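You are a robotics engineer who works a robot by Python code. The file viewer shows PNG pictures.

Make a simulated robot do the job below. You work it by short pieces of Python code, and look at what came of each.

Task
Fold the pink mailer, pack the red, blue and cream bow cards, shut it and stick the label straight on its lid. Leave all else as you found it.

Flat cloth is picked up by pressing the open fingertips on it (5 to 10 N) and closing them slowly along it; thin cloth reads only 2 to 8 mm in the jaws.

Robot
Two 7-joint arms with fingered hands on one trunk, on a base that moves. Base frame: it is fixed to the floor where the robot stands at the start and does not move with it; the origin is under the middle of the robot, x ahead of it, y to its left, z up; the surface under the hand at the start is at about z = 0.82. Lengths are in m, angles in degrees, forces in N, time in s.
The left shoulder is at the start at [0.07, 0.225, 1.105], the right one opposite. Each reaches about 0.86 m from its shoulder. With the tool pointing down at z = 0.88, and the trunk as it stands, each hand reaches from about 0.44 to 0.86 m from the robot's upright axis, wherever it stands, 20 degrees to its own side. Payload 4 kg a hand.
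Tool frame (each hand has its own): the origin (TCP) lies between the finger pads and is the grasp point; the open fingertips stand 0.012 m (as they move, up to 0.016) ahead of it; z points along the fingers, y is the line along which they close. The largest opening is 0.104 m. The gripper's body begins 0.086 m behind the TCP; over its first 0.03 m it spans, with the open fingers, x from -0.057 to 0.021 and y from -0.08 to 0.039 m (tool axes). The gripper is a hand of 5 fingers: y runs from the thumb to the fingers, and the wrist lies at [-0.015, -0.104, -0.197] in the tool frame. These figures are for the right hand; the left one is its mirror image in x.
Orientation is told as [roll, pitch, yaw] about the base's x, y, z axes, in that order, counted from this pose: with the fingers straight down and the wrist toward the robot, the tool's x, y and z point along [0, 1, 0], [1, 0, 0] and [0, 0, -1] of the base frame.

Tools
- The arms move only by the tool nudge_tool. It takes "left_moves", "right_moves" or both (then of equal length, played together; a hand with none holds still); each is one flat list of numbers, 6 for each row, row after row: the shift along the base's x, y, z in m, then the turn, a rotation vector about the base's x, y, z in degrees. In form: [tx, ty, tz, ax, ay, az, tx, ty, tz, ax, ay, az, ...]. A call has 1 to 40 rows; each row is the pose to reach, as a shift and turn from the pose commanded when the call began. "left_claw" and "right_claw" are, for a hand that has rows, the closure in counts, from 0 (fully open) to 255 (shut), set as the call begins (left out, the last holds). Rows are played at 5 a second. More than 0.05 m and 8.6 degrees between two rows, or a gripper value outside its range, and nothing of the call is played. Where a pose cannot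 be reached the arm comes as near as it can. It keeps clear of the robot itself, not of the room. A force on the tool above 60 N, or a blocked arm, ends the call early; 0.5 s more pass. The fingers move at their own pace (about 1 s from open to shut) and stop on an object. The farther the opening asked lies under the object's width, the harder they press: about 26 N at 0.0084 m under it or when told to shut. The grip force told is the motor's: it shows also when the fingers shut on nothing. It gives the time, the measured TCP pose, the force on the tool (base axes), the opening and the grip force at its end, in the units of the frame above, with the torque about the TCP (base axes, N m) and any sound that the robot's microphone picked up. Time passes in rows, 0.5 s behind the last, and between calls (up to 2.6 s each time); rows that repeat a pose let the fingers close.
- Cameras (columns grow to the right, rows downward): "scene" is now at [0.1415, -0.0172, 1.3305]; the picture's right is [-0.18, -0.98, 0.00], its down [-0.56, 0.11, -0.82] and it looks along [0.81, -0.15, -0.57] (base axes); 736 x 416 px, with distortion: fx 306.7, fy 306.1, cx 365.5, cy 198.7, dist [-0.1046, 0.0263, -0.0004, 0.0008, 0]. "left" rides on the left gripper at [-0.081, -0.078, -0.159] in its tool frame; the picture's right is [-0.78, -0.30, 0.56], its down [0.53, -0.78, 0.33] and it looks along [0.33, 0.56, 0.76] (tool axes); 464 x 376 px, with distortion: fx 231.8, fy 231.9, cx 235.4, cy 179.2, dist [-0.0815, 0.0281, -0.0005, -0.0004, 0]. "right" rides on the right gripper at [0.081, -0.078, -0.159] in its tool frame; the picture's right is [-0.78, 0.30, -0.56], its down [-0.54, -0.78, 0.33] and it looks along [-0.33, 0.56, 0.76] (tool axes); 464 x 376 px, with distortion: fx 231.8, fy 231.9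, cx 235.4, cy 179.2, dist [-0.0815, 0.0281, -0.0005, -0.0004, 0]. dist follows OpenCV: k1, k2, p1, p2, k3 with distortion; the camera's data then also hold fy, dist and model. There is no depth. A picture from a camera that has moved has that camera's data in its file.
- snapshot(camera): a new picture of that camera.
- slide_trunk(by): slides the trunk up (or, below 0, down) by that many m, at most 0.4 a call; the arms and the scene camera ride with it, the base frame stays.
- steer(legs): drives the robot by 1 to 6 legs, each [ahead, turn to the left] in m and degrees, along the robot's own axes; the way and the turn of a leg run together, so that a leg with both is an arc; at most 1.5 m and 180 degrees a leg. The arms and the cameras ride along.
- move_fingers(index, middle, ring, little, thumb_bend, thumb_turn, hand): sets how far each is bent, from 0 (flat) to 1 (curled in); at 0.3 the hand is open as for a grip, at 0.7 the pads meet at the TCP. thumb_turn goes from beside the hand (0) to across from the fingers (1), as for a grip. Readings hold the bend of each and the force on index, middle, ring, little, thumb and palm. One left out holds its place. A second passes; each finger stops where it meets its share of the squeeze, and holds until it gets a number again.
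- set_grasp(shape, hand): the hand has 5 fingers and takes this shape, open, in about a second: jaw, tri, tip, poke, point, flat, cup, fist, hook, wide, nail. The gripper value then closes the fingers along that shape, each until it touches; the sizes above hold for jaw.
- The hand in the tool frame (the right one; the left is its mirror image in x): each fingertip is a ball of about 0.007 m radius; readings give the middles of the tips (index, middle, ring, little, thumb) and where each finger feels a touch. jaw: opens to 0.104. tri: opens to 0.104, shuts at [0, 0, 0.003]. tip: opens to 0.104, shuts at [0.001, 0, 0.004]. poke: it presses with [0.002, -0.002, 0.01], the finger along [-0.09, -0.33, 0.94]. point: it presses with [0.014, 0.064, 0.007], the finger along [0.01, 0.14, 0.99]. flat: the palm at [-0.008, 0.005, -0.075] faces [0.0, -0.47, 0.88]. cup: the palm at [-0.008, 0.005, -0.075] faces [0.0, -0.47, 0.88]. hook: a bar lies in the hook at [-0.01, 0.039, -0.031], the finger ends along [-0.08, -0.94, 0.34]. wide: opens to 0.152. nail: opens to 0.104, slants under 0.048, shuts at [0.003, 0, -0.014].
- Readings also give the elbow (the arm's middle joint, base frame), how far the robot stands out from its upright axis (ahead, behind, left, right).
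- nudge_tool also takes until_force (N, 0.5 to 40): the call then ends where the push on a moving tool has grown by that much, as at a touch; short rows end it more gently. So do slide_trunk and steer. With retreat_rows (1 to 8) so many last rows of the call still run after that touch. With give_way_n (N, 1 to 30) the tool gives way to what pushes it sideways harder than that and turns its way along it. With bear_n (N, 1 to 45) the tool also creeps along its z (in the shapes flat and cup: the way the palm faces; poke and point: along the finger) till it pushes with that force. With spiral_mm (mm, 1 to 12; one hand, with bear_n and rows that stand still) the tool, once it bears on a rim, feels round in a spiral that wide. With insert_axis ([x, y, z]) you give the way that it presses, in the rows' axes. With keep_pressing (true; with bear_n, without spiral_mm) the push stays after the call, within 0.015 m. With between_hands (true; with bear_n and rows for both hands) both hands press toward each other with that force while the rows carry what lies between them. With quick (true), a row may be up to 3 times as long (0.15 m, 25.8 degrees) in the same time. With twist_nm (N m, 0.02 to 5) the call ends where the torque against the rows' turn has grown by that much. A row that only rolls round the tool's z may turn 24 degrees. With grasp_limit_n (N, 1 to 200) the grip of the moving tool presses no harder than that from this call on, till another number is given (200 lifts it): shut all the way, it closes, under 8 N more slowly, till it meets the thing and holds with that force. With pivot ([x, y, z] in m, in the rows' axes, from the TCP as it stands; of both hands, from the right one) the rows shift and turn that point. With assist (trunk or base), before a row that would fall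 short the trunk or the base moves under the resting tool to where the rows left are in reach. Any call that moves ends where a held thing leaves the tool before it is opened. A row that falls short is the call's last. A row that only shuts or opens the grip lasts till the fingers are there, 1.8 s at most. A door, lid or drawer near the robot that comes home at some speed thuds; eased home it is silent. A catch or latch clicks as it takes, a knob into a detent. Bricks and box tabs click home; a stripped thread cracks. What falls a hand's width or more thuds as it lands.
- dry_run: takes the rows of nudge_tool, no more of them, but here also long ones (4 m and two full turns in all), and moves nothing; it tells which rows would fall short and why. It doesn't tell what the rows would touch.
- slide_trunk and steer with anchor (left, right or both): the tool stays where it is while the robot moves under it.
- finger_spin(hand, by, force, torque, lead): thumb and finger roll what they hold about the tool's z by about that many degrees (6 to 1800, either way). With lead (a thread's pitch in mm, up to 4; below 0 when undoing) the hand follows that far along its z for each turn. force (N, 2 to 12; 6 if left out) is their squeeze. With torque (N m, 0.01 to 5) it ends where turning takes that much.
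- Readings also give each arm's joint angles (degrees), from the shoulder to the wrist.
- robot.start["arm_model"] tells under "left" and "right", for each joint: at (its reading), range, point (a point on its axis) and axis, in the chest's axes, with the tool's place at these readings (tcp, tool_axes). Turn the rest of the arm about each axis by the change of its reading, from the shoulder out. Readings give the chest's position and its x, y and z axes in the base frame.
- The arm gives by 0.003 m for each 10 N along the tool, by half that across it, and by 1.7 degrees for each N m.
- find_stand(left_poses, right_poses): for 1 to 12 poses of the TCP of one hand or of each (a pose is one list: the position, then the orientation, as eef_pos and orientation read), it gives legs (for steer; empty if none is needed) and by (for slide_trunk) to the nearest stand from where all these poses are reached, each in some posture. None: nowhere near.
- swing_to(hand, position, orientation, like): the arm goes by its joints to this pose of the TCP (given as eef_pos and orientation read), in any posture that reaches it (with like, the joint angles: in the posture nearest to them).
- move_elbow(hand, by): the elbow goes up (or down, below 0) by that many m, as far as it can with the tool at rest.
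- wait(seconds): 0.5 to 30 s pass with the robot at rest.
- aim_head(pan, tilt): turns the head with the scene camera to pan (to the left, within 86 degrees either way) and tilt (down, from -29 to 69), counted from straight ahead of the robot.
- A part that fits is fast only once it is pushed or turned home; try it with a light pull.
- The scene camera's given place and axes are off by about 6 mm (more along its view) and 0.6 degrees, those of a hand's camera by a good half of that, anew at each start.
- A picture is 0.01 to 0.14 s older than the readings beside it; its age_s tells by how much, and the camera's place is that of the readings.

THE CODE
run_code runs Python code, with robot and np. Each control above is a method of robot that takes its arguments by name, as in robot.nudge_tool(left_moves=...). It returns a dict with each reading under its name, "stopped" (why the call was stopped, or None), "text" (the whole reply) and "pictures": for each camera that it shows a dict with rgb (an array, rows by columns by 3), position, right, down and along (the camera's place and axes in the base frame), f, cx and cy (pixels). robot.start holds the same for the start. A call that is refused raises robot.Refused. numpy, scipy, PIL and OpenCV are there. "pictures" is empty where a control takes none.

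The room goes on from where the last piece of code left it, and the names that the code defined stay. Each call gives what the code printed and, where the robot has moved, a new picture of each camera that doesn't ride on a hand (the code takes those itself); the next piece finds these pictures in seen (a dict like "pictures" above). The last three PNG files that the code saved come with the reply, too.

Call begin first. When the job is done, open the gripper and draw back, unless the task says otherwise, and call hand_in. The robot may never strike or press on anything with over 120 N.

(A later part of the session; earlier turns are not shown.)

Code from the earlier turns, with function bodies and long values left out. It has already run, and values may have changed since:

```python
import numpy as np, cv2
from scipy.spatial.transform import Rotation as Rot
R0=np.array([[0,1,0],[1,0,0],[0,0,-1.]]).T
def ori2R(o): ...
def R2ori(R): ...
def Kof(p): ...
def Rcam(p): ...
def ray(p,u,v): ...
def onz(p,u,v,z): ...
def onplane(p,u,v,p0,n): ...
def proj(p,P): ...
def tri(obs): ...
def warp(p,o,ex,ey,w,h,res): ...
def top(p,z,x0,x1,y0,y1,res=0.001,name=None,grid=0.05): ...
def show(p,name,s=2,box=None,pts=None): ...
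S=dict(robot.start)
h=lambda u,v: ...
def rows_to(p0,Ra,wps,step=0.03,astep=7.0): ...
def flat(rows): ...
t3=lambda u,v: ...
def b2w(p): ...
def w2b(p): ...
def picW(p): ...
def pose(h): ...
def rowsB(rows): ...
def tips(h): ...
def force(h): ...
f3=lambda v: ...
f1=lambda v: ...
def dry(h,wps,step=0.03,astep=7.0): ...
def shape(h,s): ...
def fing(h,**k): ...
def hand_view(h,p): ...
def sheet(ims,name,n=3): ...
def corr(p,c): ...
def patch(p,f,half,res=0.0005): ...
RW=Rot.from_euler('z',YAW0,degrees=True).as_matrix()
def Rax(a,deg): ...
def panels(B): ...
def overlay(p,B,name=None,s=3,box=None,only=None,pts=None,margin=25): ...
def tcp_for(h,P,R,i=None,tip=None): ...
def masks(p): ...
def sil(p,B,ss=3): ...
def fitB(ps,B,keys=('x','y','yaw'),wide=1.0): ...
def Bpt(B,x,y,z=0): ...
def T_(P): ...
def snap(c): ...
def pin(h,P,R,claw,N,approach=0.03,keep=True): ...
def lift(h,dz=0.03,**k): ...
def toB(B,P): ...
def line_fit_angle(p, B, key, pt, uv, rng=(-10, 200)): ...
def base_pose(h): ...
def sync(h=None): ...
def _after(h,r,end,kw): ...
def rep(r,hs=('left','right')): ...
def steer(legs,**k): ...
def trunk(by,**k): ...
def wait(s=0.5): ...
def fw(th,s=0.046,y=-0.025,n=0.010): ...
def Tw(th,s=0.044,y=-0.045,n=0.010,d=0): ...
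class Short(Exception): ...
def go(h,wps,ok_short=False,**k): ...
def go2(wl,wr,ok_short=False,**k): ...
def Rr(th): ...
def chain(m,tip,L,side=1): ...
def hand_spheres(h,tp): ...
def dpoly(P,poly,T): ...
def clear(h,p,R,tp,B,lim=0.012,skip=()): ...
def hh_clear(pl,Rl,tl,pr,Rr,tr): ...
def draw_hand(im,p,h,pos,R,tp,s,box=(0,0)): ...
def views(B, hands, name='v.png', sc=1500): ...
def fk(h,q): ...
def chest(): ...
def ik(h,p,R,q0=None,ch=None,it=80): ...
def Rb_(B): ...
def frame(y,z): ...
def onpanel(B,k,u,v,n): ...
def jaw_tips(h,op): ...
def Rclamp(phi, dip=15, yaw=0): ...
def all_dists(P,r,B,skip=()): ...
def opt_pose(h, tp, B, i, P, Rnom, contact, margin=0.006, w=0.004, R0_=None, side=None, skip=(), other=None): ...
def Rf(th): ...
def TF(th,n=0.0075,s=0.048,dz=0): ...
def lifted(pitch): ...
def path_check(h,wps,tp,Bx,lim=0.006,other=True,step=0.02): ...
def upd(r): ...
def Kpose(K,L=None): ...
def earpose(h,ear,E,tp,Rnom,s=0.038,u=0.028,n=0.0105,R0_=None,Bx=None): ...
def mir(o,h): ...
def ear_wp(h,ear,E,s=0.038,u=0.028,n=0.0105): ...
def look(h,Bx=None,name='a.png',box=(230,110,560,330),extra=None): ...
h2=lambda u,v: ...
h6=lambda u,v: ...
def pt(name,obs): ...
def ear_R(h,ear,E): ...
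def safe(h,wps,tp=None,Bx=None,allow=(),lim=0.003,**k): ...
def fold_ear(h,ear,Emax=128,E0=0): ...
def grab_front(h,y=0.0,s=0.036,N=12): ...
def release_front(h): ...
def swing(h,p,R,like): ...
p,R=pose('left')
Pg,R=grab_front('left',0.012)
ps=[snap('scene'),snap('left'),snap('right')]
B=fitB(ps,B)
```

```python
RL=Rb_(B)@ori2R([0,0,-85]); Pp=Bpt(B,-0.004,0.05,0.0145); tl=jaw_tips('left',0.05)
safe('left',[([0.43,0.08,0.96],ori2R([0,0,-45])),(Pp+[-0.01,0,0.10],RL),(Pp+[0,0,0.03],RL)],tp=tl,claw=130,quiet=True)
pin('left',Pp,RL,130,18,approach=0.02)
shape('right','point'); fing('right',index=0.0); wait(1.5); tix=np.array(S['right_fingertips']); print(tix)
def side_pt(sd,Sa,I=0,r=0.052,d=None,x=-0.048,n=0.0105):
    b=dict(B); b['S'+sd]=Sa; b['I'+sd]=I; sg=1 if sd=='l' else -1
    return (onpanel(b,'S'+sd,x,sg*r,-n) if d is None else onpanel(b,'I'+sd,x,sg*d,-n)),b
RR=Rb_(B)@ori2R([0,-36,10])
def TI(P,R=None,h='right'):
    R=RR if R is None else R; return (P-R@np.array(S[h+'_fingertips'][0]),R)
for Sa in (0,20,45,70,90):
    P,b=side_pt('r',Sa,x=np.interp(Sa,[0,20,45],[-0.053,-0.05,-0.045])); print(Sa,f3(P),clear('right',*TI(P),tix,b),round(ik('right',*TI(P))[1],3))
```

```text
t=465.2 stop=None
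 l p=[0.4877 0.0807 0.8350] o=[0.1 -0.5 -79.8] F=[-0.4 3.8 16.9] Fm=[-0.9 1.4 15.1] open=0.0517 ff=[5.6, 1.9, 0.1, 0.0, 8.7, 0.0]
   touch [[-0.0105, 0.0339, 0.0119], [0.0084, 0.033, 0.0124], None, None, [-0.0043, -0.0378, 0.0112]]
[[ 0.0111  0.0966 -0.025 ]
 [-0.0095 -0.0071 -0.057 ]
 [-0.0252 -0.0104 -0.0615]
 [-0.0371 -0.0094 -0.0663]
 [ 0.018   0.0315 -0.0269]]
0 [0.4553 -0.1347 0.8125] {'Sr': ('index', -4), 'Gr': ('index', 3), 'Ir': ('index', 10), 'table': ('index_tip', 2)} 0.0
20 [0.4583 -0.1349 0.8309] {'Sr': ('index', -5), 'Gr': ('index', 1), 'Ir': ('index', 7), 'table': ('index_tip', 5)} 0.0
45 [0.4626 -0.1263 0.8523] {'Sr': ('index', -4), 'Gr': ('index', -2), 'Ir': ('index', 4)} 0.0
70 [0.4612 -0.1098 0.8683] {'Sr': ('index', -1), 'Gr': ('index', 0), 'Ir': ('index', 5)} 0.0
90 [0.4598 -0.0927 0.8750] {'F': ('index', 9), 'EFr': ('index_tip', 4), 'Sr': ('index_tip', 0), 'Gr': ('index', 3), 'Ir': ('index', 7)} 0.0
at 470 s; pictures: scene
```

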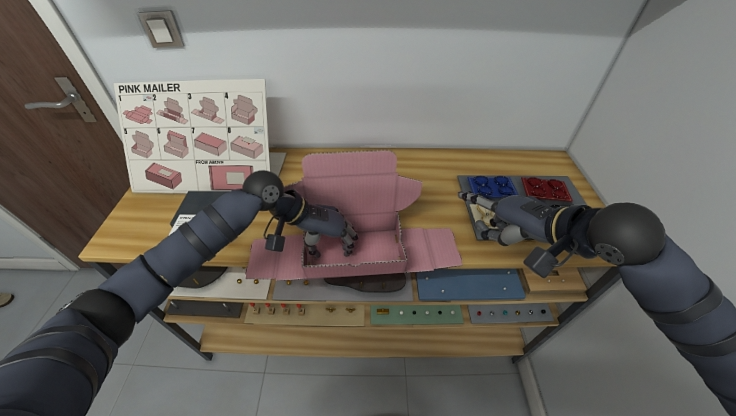

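```python
RR=Rb_(B)@ori2R([0,-43,10])
P0,_=side_pt('r',0,x=-0.0535)
safe('right',[TI([0.41,-0.17,0.92]),TI([0.41,P0[1]-0.008,0.803]),TI([P0[0],P0[1],0.803])],allow=('table',),step=0.02,quiet=True)
arc=[TI([P0[0],P0[1],0.822])]+[TI(side_pt('r',Sa,x=np.interp(Sa,[0,20,45],[-0.053,-0.049,-0.044]))[0]) for Sa in (20,35,50,65)]
go('right',arc,step=0.006,hold=3); B['Sr']=65; look(['right','left'],name='b.png')
go('right',[TI(side_pt('r',Sa,x=-0.044)[0]) for Sa in (75,83,89)],step=0.004,hold=3); B['Sr']=88; look(['right','left']);
```

```text
t=478.7 stop=None
 r p=[0.4154 -0.1400 0.7870] o=[1.4 -44.5 13.6] F=[-1.6 -3.9 5.4] Fm=[0.1 -4.7 6.0] open=0.0511 ff=[12.4, 0.0, 0.0, 0.1, 0.1, 0.0]
   touch [[0.0168, 0.1035, -0.0256], None, None, None, None]
t=481.5 stop=None
 r p=[0.4138 -0.1207 0.7908] o=[0.4 -43.0 14.4] F=[0.2 -0.4 -0.8] Fm=[0.2 -1.2 -0.6] open=0.0537 ff=[1.0, 0.0, 0.1, 0.1, 0.0, 0.0]
   touch [[0.0192, 0.0995, -0.0267], None, None, None, None]
at 482 s; pictures: scene, b.png, a.png
```

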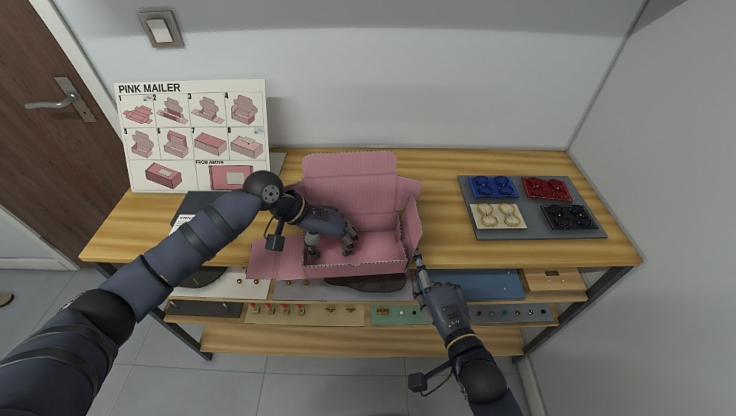

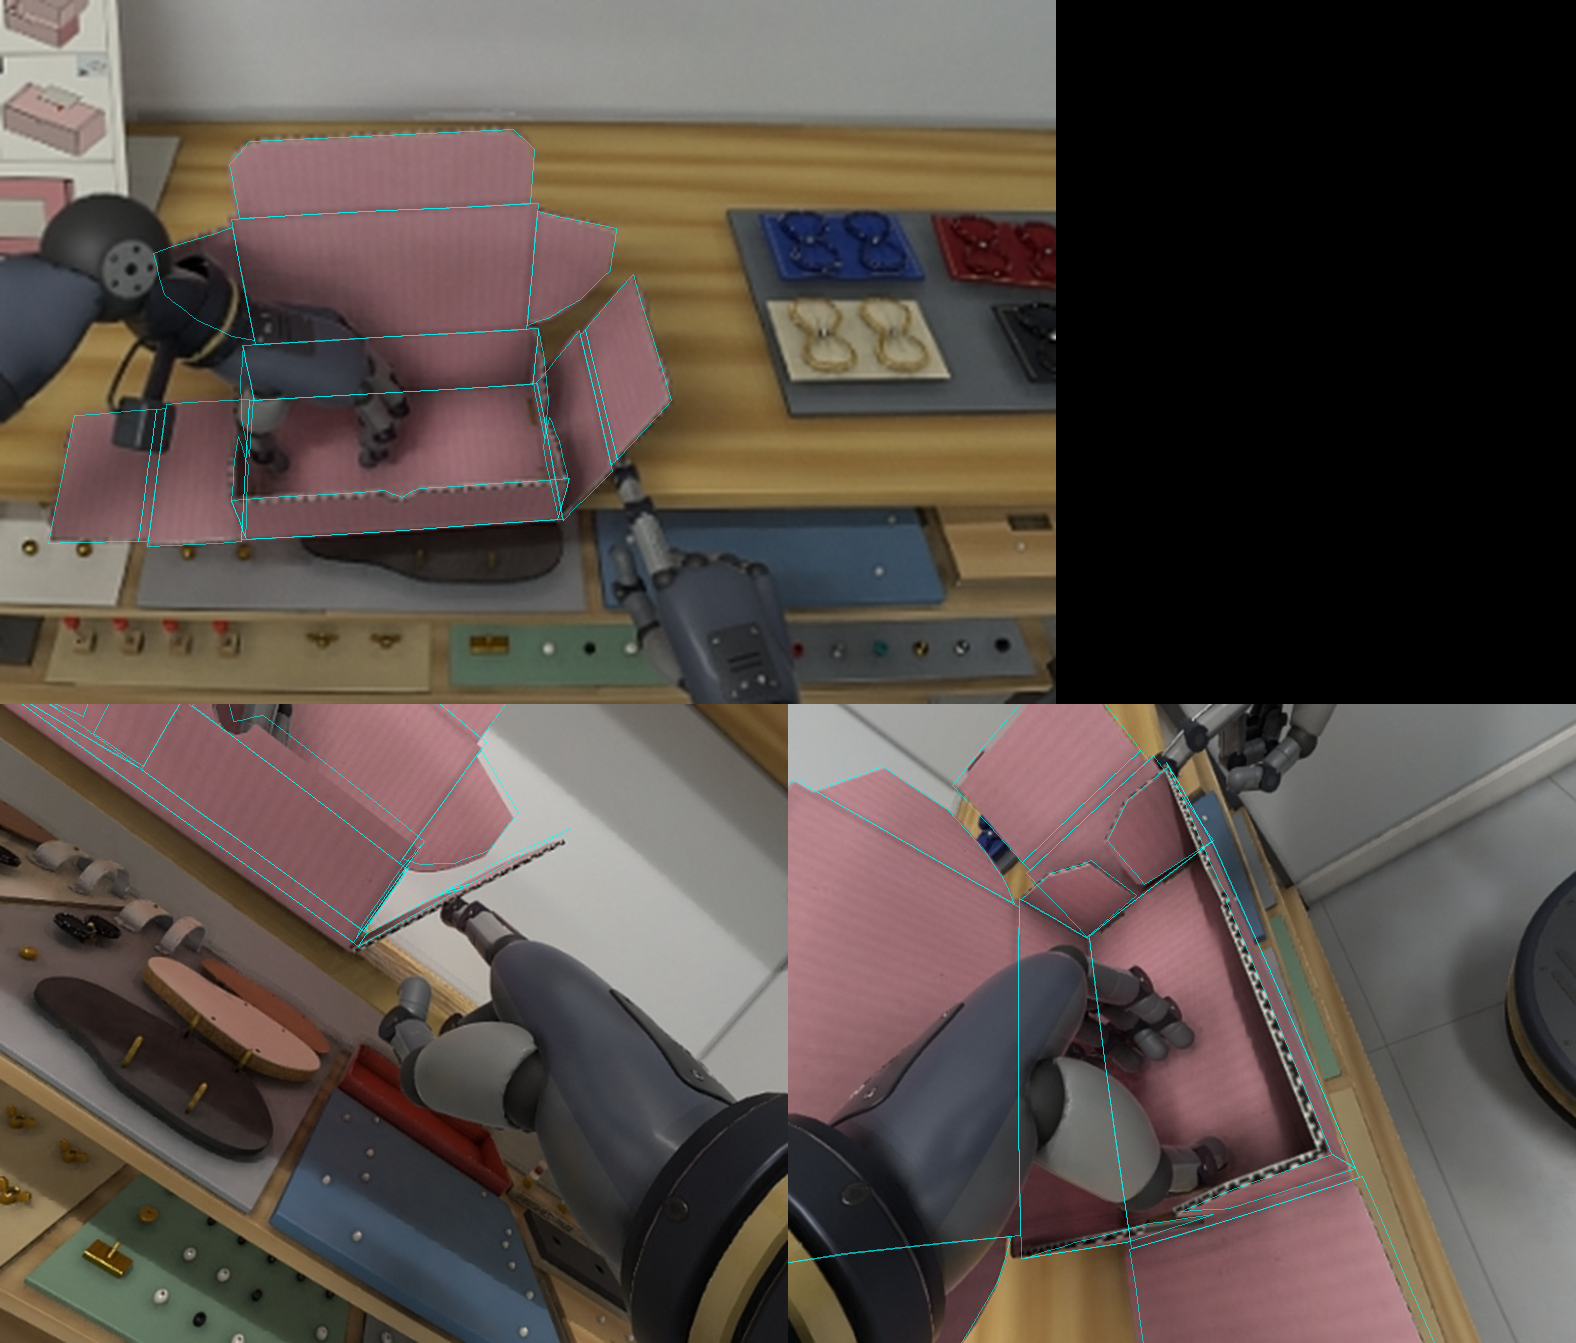

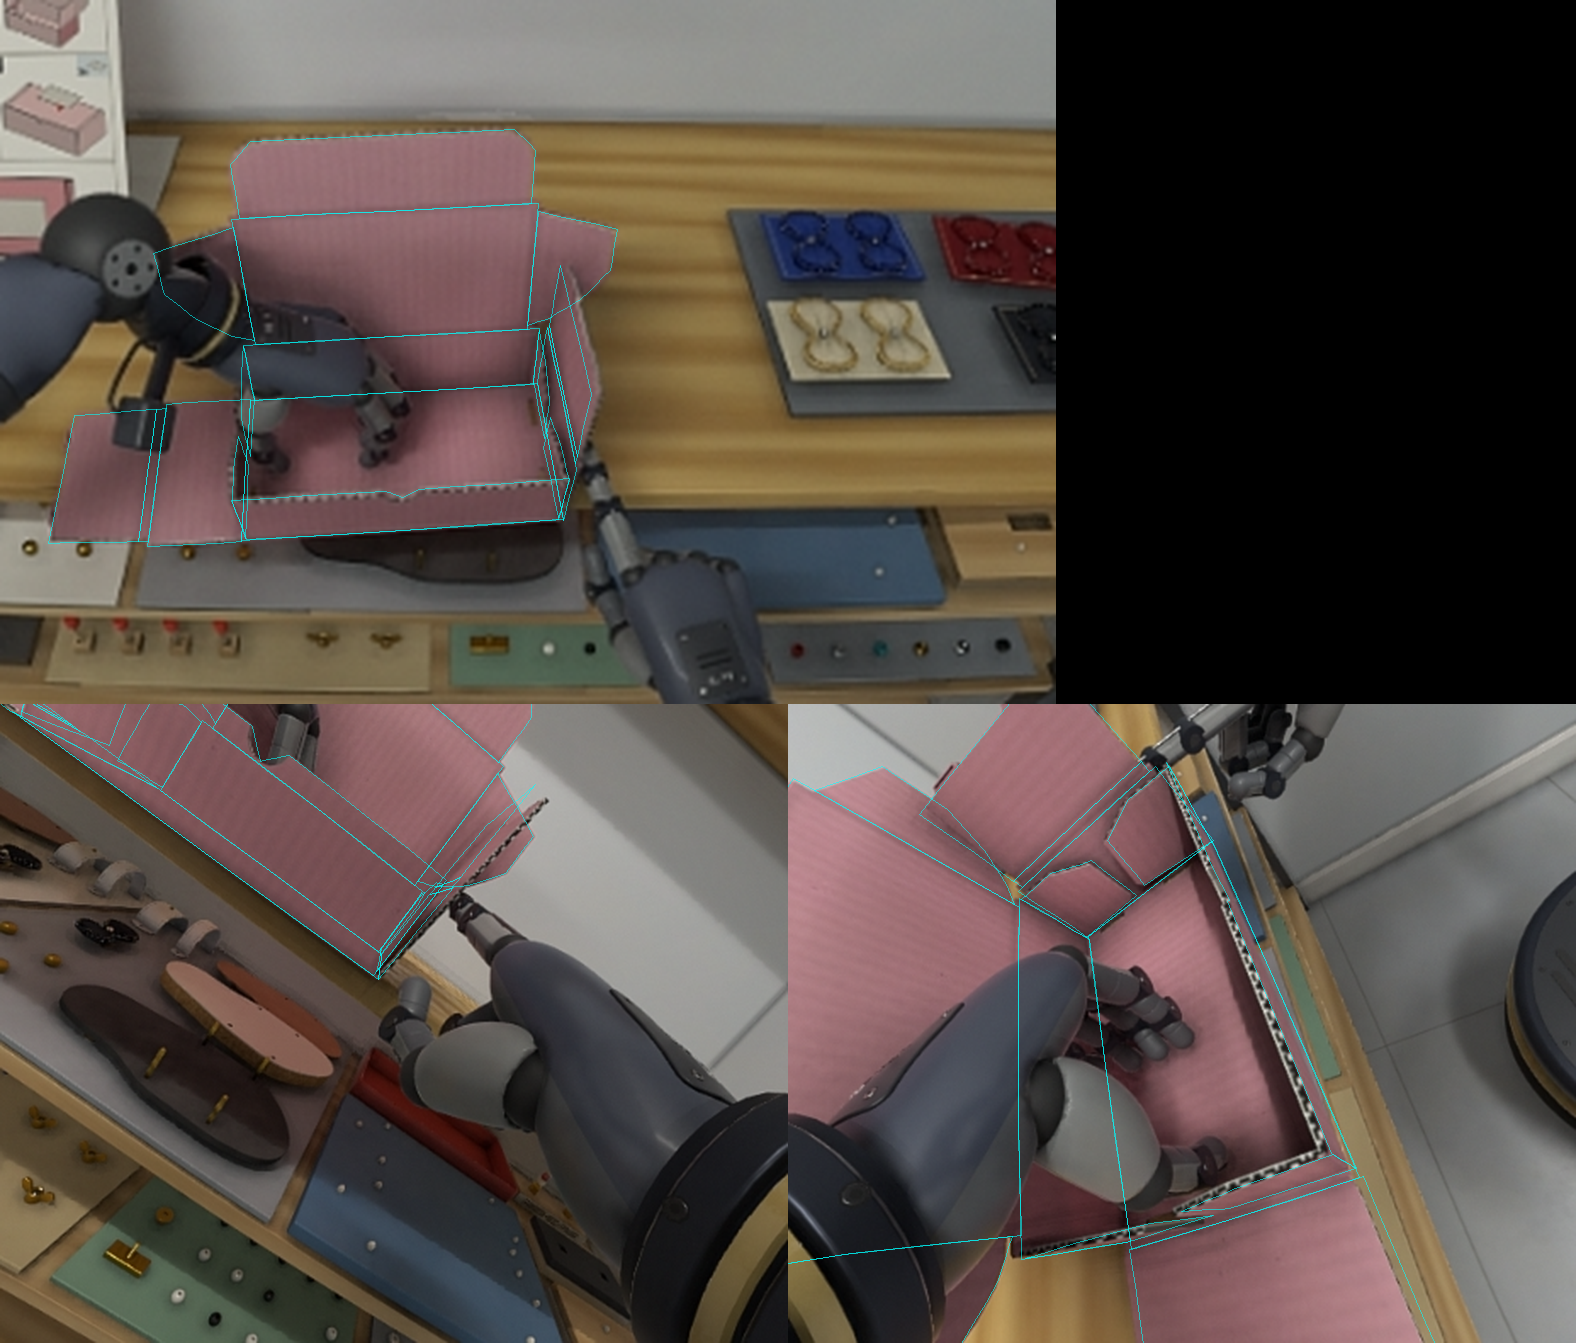

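```python
go('right',[TI(side_pt('r',Sa,x=-0.044,r=0.048)[0]) for Sa in (75,60,45)]+[TI(side_pt('r',42,x=-0.044,r=0.048,n=0.018)[0])],step=0.008,hold=1)
B['Sr']=51; ps=look(['right','left'],name='b.png')
B=fitB(ps,B,('x','y','yaw','Sr'))
s0=B['Sr']
go('right',[TI(side_pt('r',s0,0,d=0.036,x=-0.04,n=0.022)[0])],step=0.012,quiet=True)
arc=[TI(side_pt('r',a,i,d=0.036,x=-0.04)[0]) for a,i in [(s0,0),(s0+10,8),(75,16),(90,22),(90,40),(90,60)]]
go('right',arc,step=0.007,hold=3); B.update(Sr=90,Ir=60); look(['right','left']);
```

```text
t=485.0 stop=None
 r p=[0.4165 -0.1562 0.7536] o=[0.1 -43.1 14.8] F=[0.7 -0.6 0.2] open=0.051 ff=[0.0, 0.1, 0.0, 0.0, 0.0, 0.0]
fit {'x': 0.4962, 'y': 0.0299, 'yaw': 4.6626, 'Sr': 56.4683} cost 10812
t=491.6 stop=None
 r p=[0.4148 -0.0782 0.8379] o=[0.3 -43.2 14.5] F=[-0.2 0.4 2.8] Fm=[0.6 -0.9 1.9] open=0.0492 ff=[1.7, 0.0, 0.1, 0.0, 0.1, 0.0]
   touch [[0.0159, 0.0918, -0.0199], None, None, None, None]
at 492 s; pictures: scene, b.png, a.png
```

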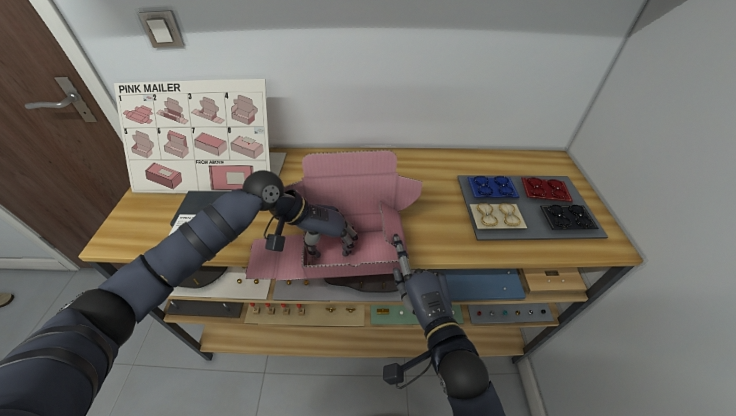

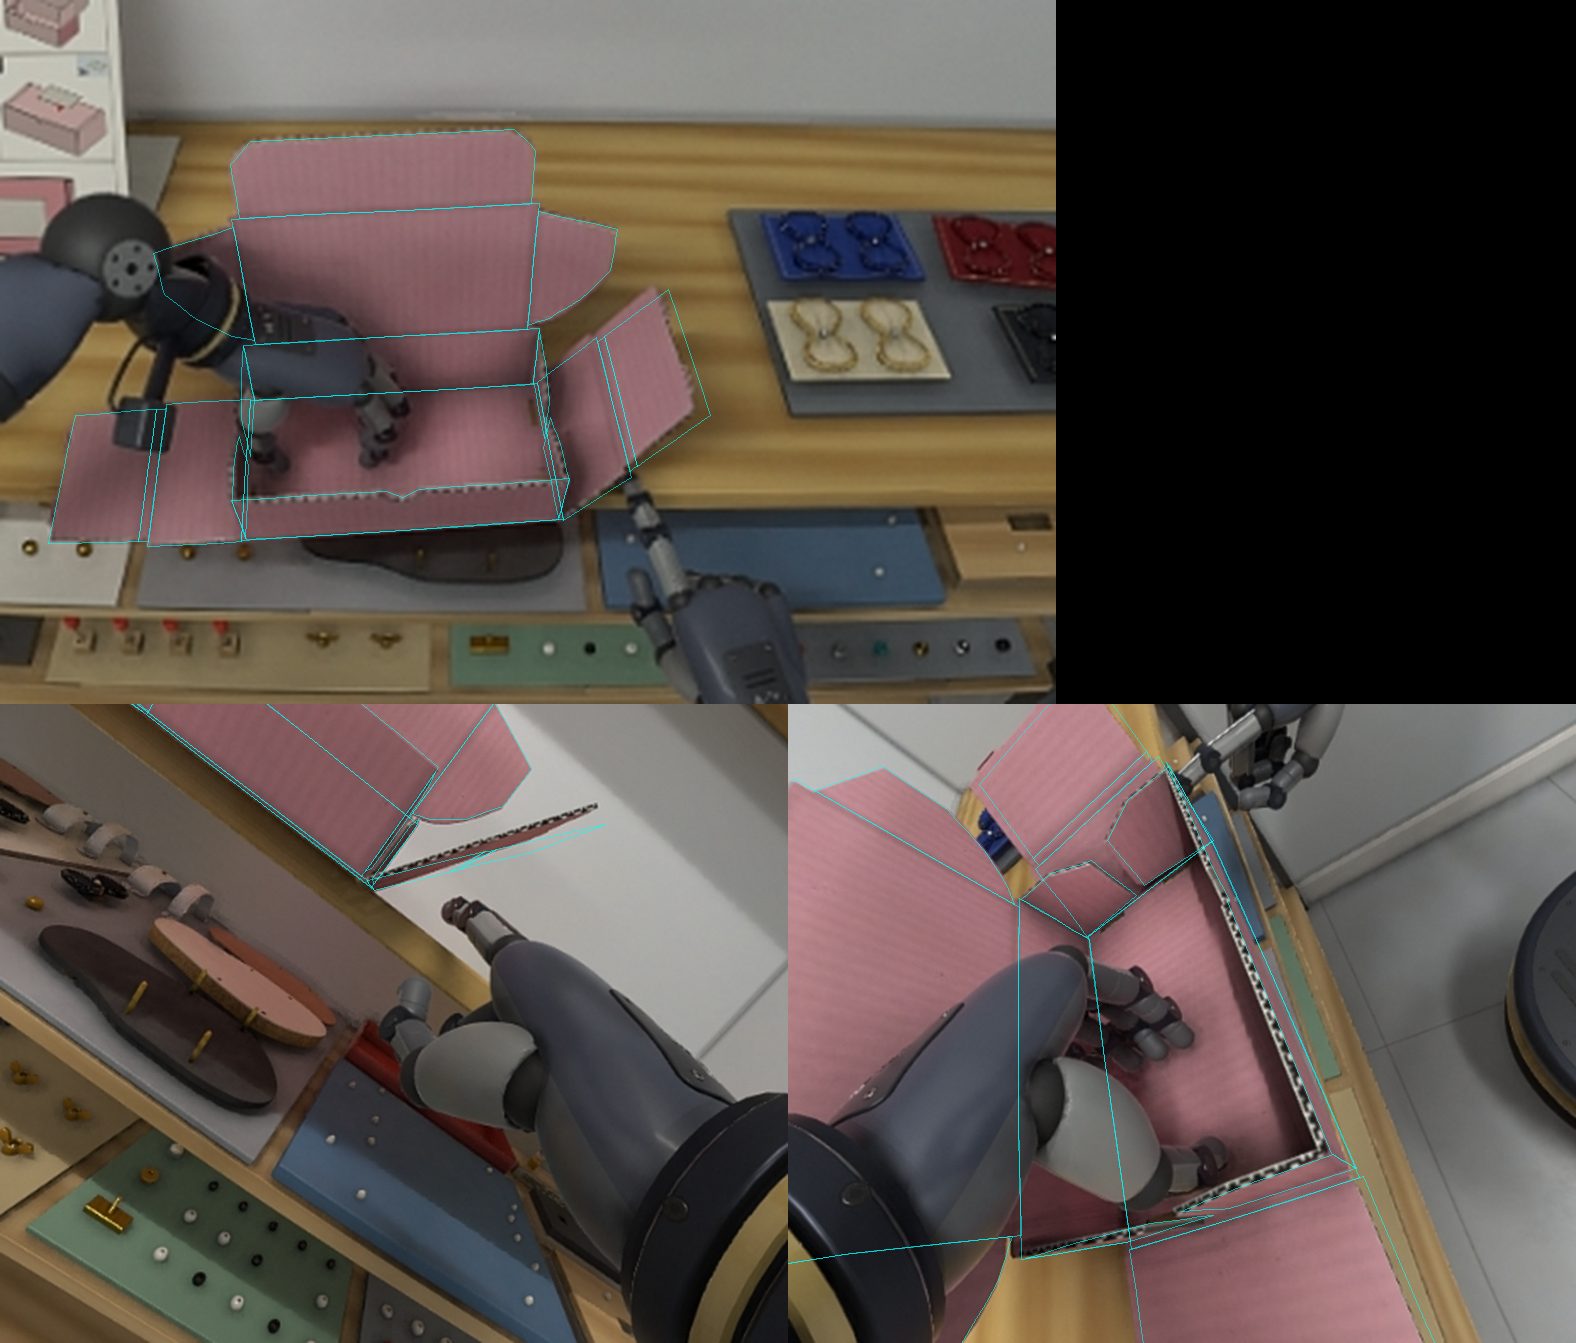

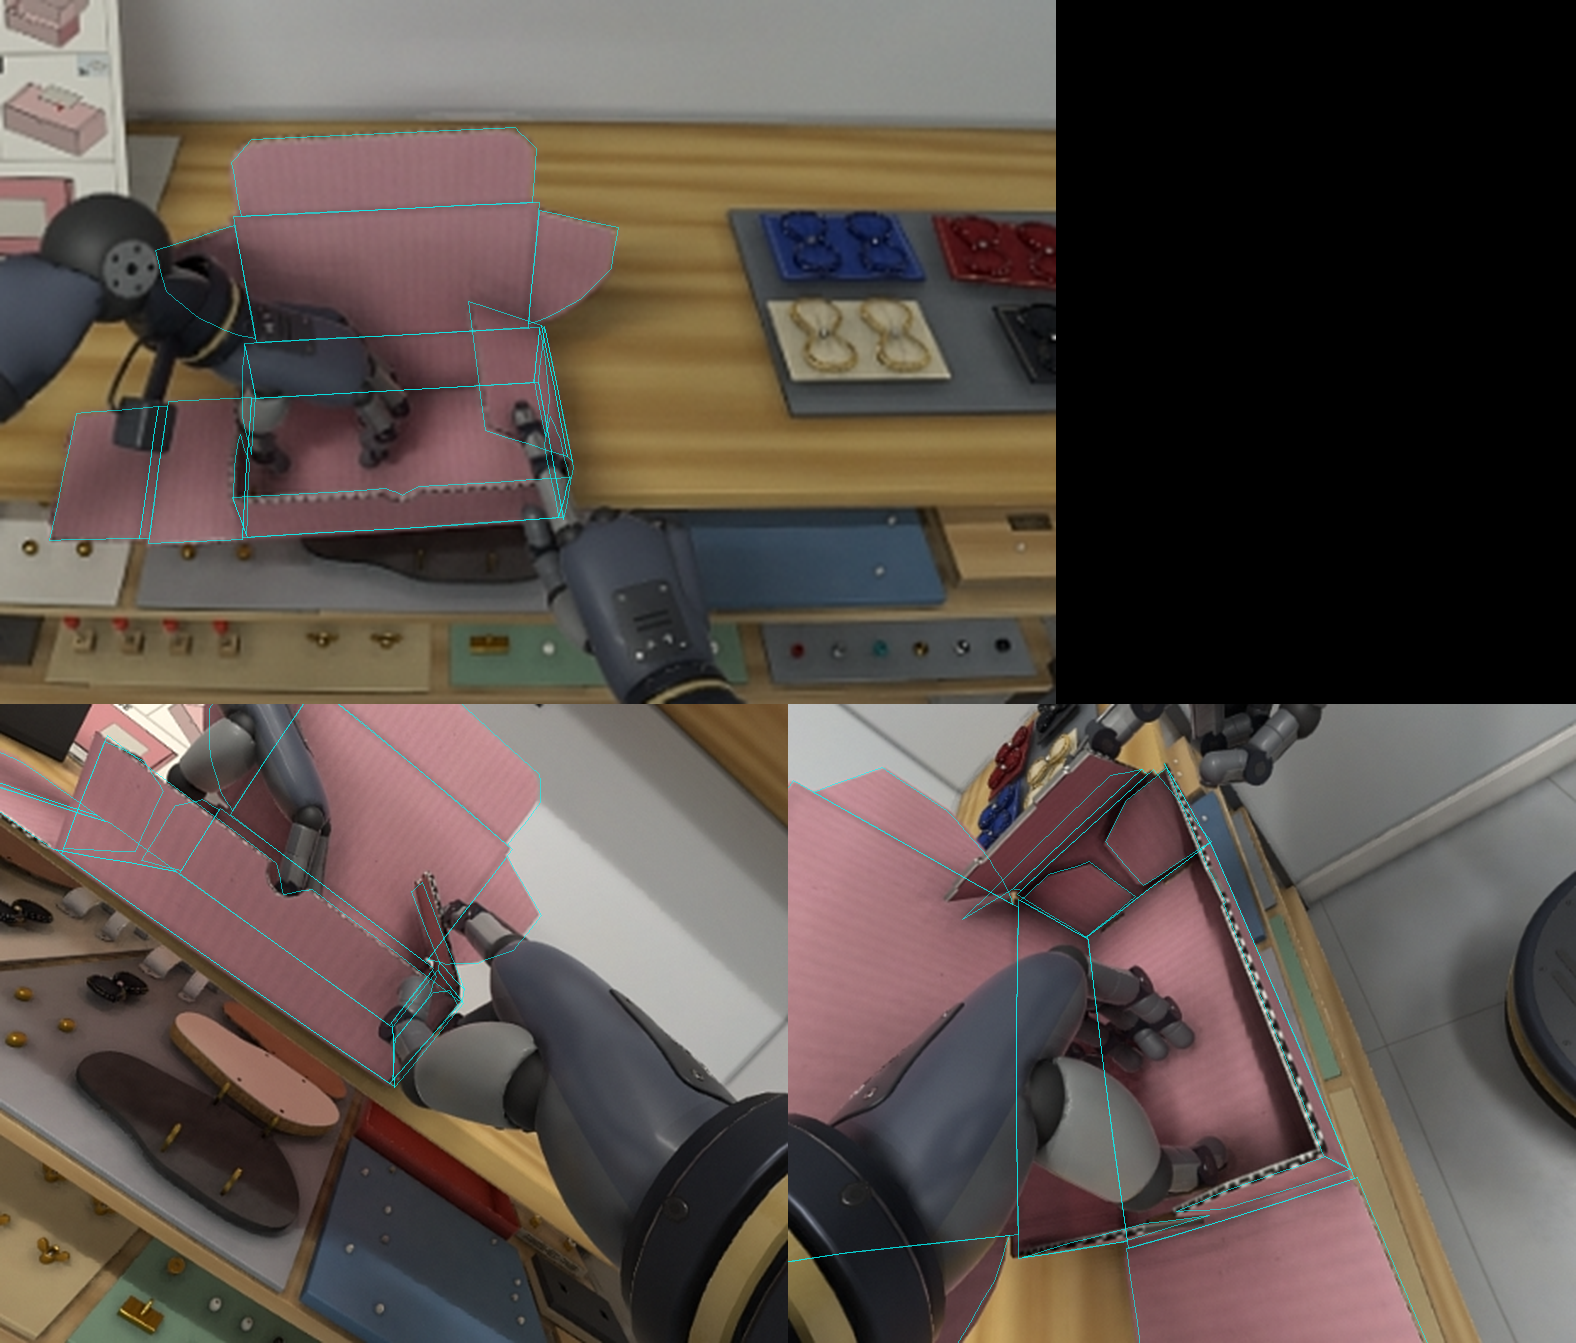

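```python
def Rroll(i,h='right'): return Rb_(B)@mir([0,np.interp(i,[60,110],[-43,-3]),10],h)
def WI(i,d=0.036,n=0.0105,sd='r',h='right'):
    P,b=side_pt(sd,90,i,d=d,x=np.interp(i,[60,110],[-0.04,-0.028]),n=n); return TI(P,Rroll(i,h),h),b
for i in (75,90,105,120,135): w,b=WI(i); print(i,clear('right',*w,tix,b),hh_clear(*pose('left'),S['left_fingertips'],*w,tix))
go('right',[WI(i)[0] for i in (75,90,105)],step=0.006,astep=4,hold=3); B['Ir']=105; look(['right','left'],name='b.png')
go('right',[WI(i)[0] for i in (115,125)],step=0.004,astep=4,hold=3); B['Ir']=125; look(['right','left']);
```

```text
75 {'Ir': ('index_tip', 5)} ('index', 'index_tip', 77)
90 {'Ir': ('index_tip', 4)} ('index', 'index_tip', 69)
105 {'Ir': ('index_tip', 3)} ('middle', 'index_tip', 63)
120 {'F': ('middle', 12), 'Ir': ('index_tip', 2)} ('middle', 'index_tip', 60)
135 {'F': ('middle', 10), 'Ir': ('index_tip', 1)} ('middle', 'index_tip', 61)
t=495.0 stop=None
 r p=[0.3895 -0.0748 0.8582] o=[0.0 -7.2 14.7] F=[0.1 -0.3 0.7] Fm=[0.6 0.2 2.0] open=0.0506 ff=[1.0, 0.0, 0.1, 0.0, 0.1, 0.0]
   touch [[0.0211, 0.0955, -0.0204], None, None, None, None]
t=498.3 stop=None
 r p=[0.3887 -0.0805 0.8496] o=[0.0 -4.3 15.8] F=[3.1 4.7 6.5] Fm=[-0.1 3.2 5.2] open=0.0527 ff=[7.4, 0.0, 0.0, 0.1, 0.0, 0.0]
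   touch [[0.0076, 0.0969, -0.0234], None, None, None, None]
at 498 s; pictures: scene, b.png, a.png
```

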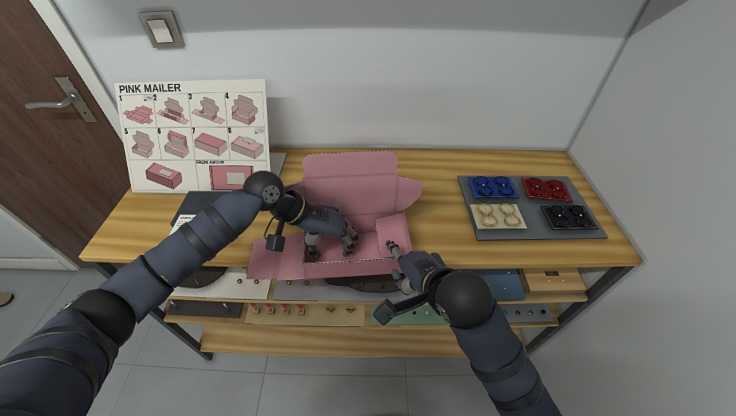

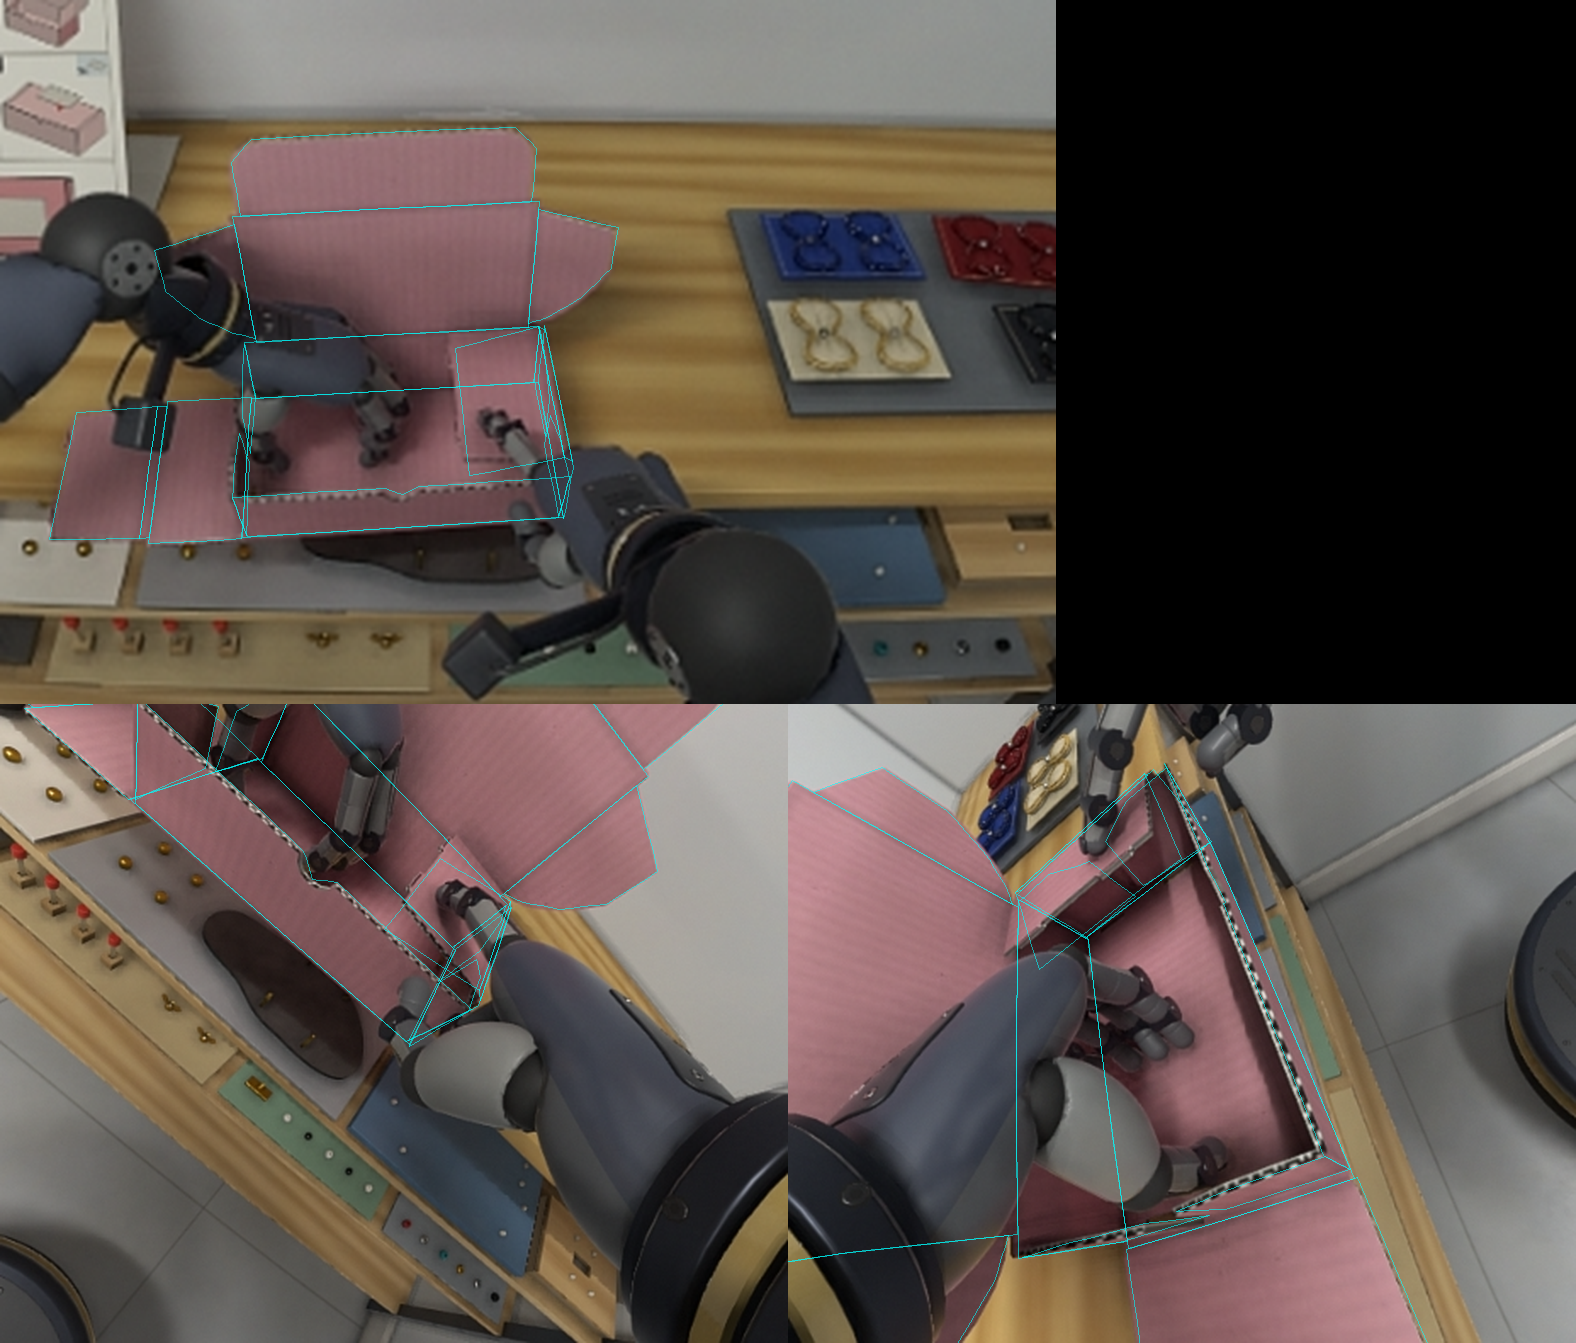

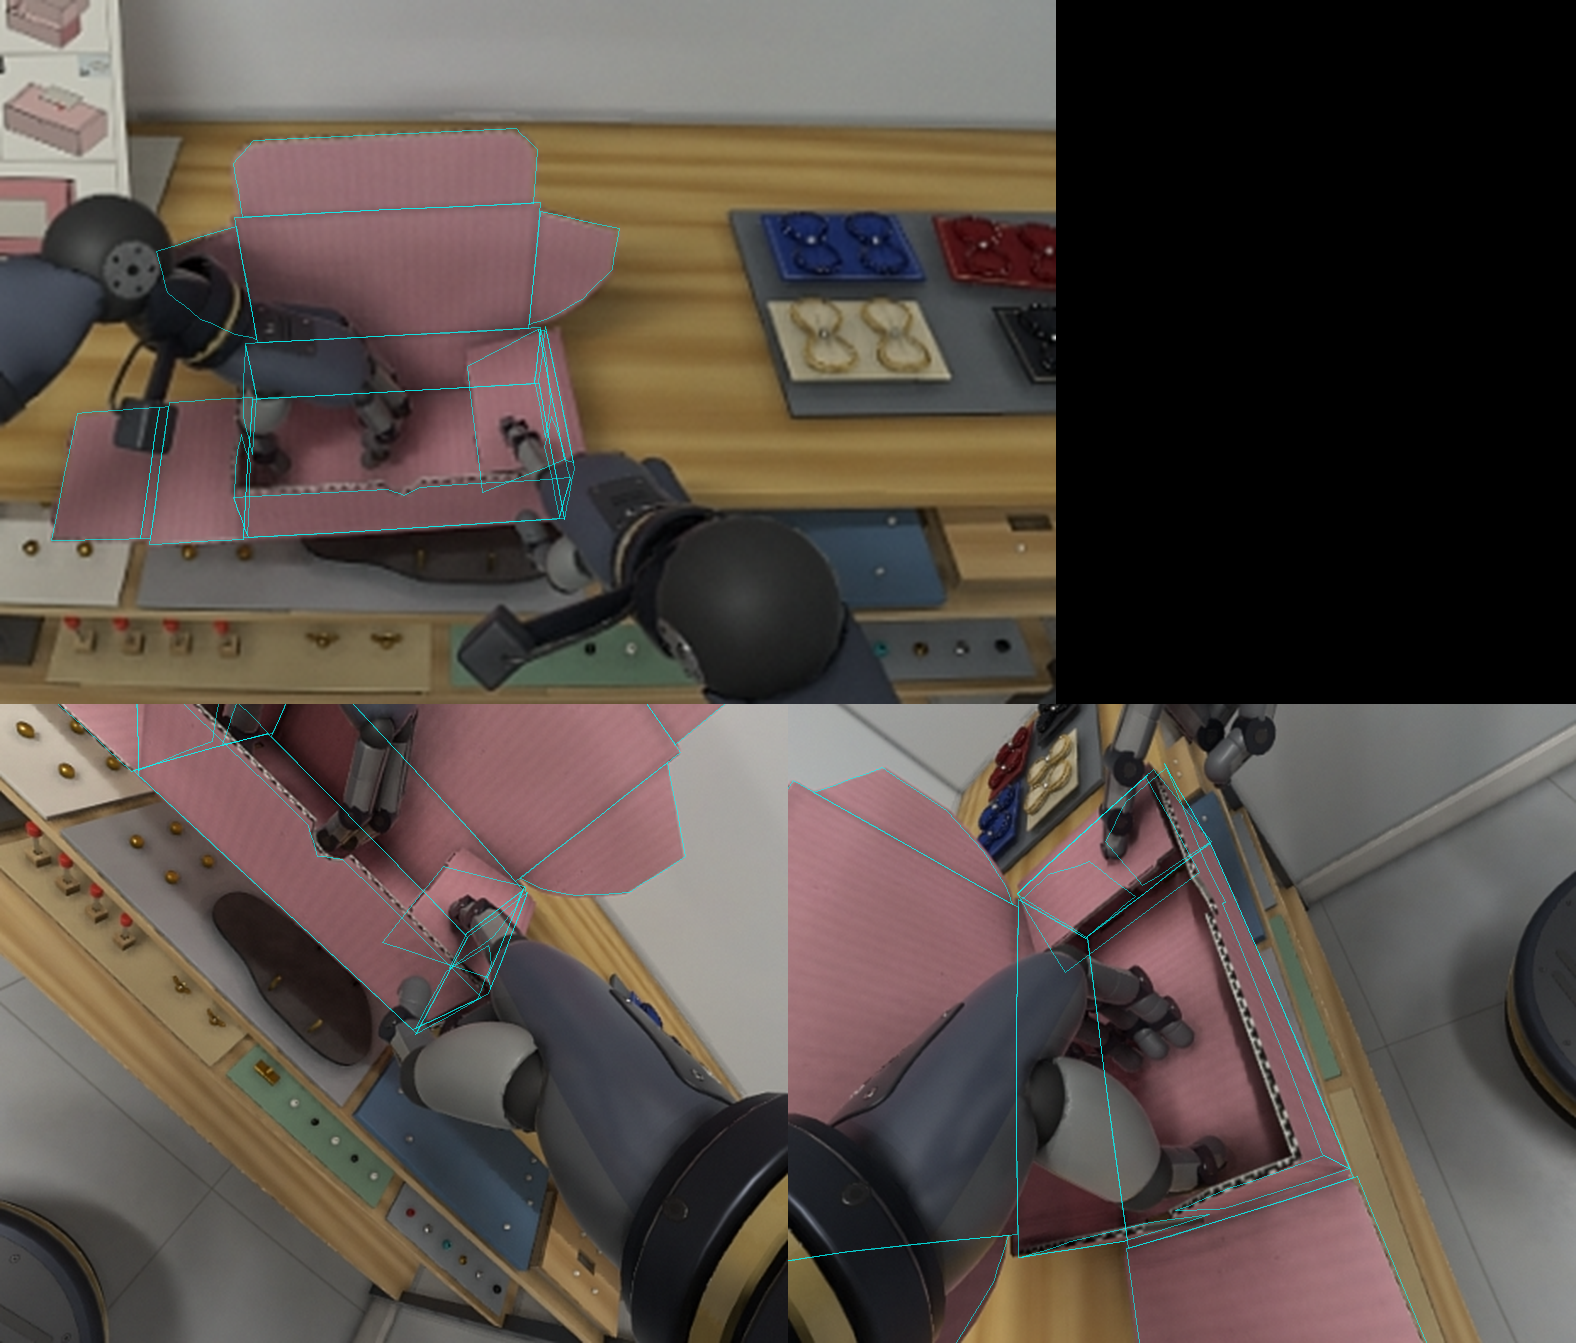

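```python
wr=[WI(i)[0] for i in (110,90)]
Rr90=Rroll(90)
wr+=[TI(side_pt('r',a,i,d=0.036,x=-0.035,n=0.012)[0],Rr90) for a,i in [(80,75),(65,58),(52,40)]]
go('right',wr,step=0.008,astep=5,quiet=True)
p,R=base_pose('right'); go('right',[(p+[-0.04,-0.02,0.03],R)],quiet=True)
B.update(Sr=57,Ir=52); ps=[snap('scene'),snap('right'),snap('left')]; B=fitB(ps,B,('Sr','Ir')); look(['right','left']);
```

```text
t=504.2 stop=None
 r p=[0.3626 -0.1803 0.8837] o=[-0.1 -19.0 14.6] F=[0.5 0.5 0.5] open=0.051 ff=[0.0, 0.0, 0.1, 0.0, 0.0, 0.0]
  right hand out of reach, approached as far as the arm can: row 2 (row 2: joint 4 at its end (1 is at the shoulder); short by 0.011 m and 0.0 degrees)
Traceback (most recent call last):
  File "code70", line 6, in <module>
    p,R=base_pose('right'); go('right',[(p+[-0.04,-0.02,0.03],R)],quiet=True)
                            ~~^^^^^^^^^^^^^^^^^^^^^^^^^^^^^^^^^^^^^^^^^^^^^^^
  File "code33", line 6, in go
    if 'out of reach' in r['text'] and not ok_short: raise Short(h)
                                                     ^^^^^^^^^^^^^^
Short: right
at 504 s; pictures: scene
```

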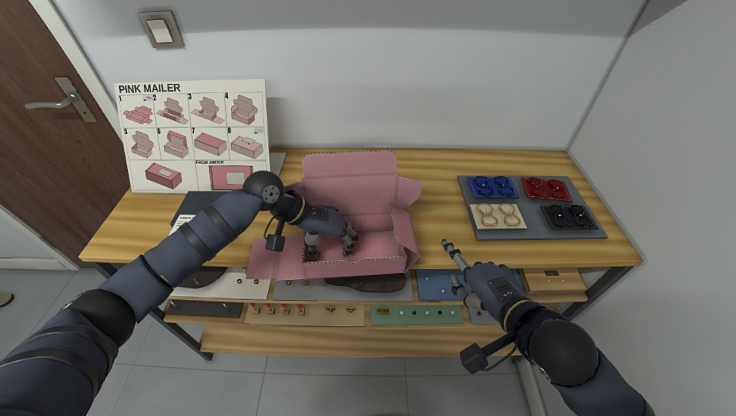

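```python
B.update(Sr=62,Ir=75); ps=[snap('scene'),snap('right'),snap('left')]; B=fitB(ps,B,('Sr','Ir'),wide=2); look(['right','left']);
```

```text
fit {'Sr': 69.0295, 'Ir': 71.8099} cost 7662
at 504 s; pictures: a.png
```

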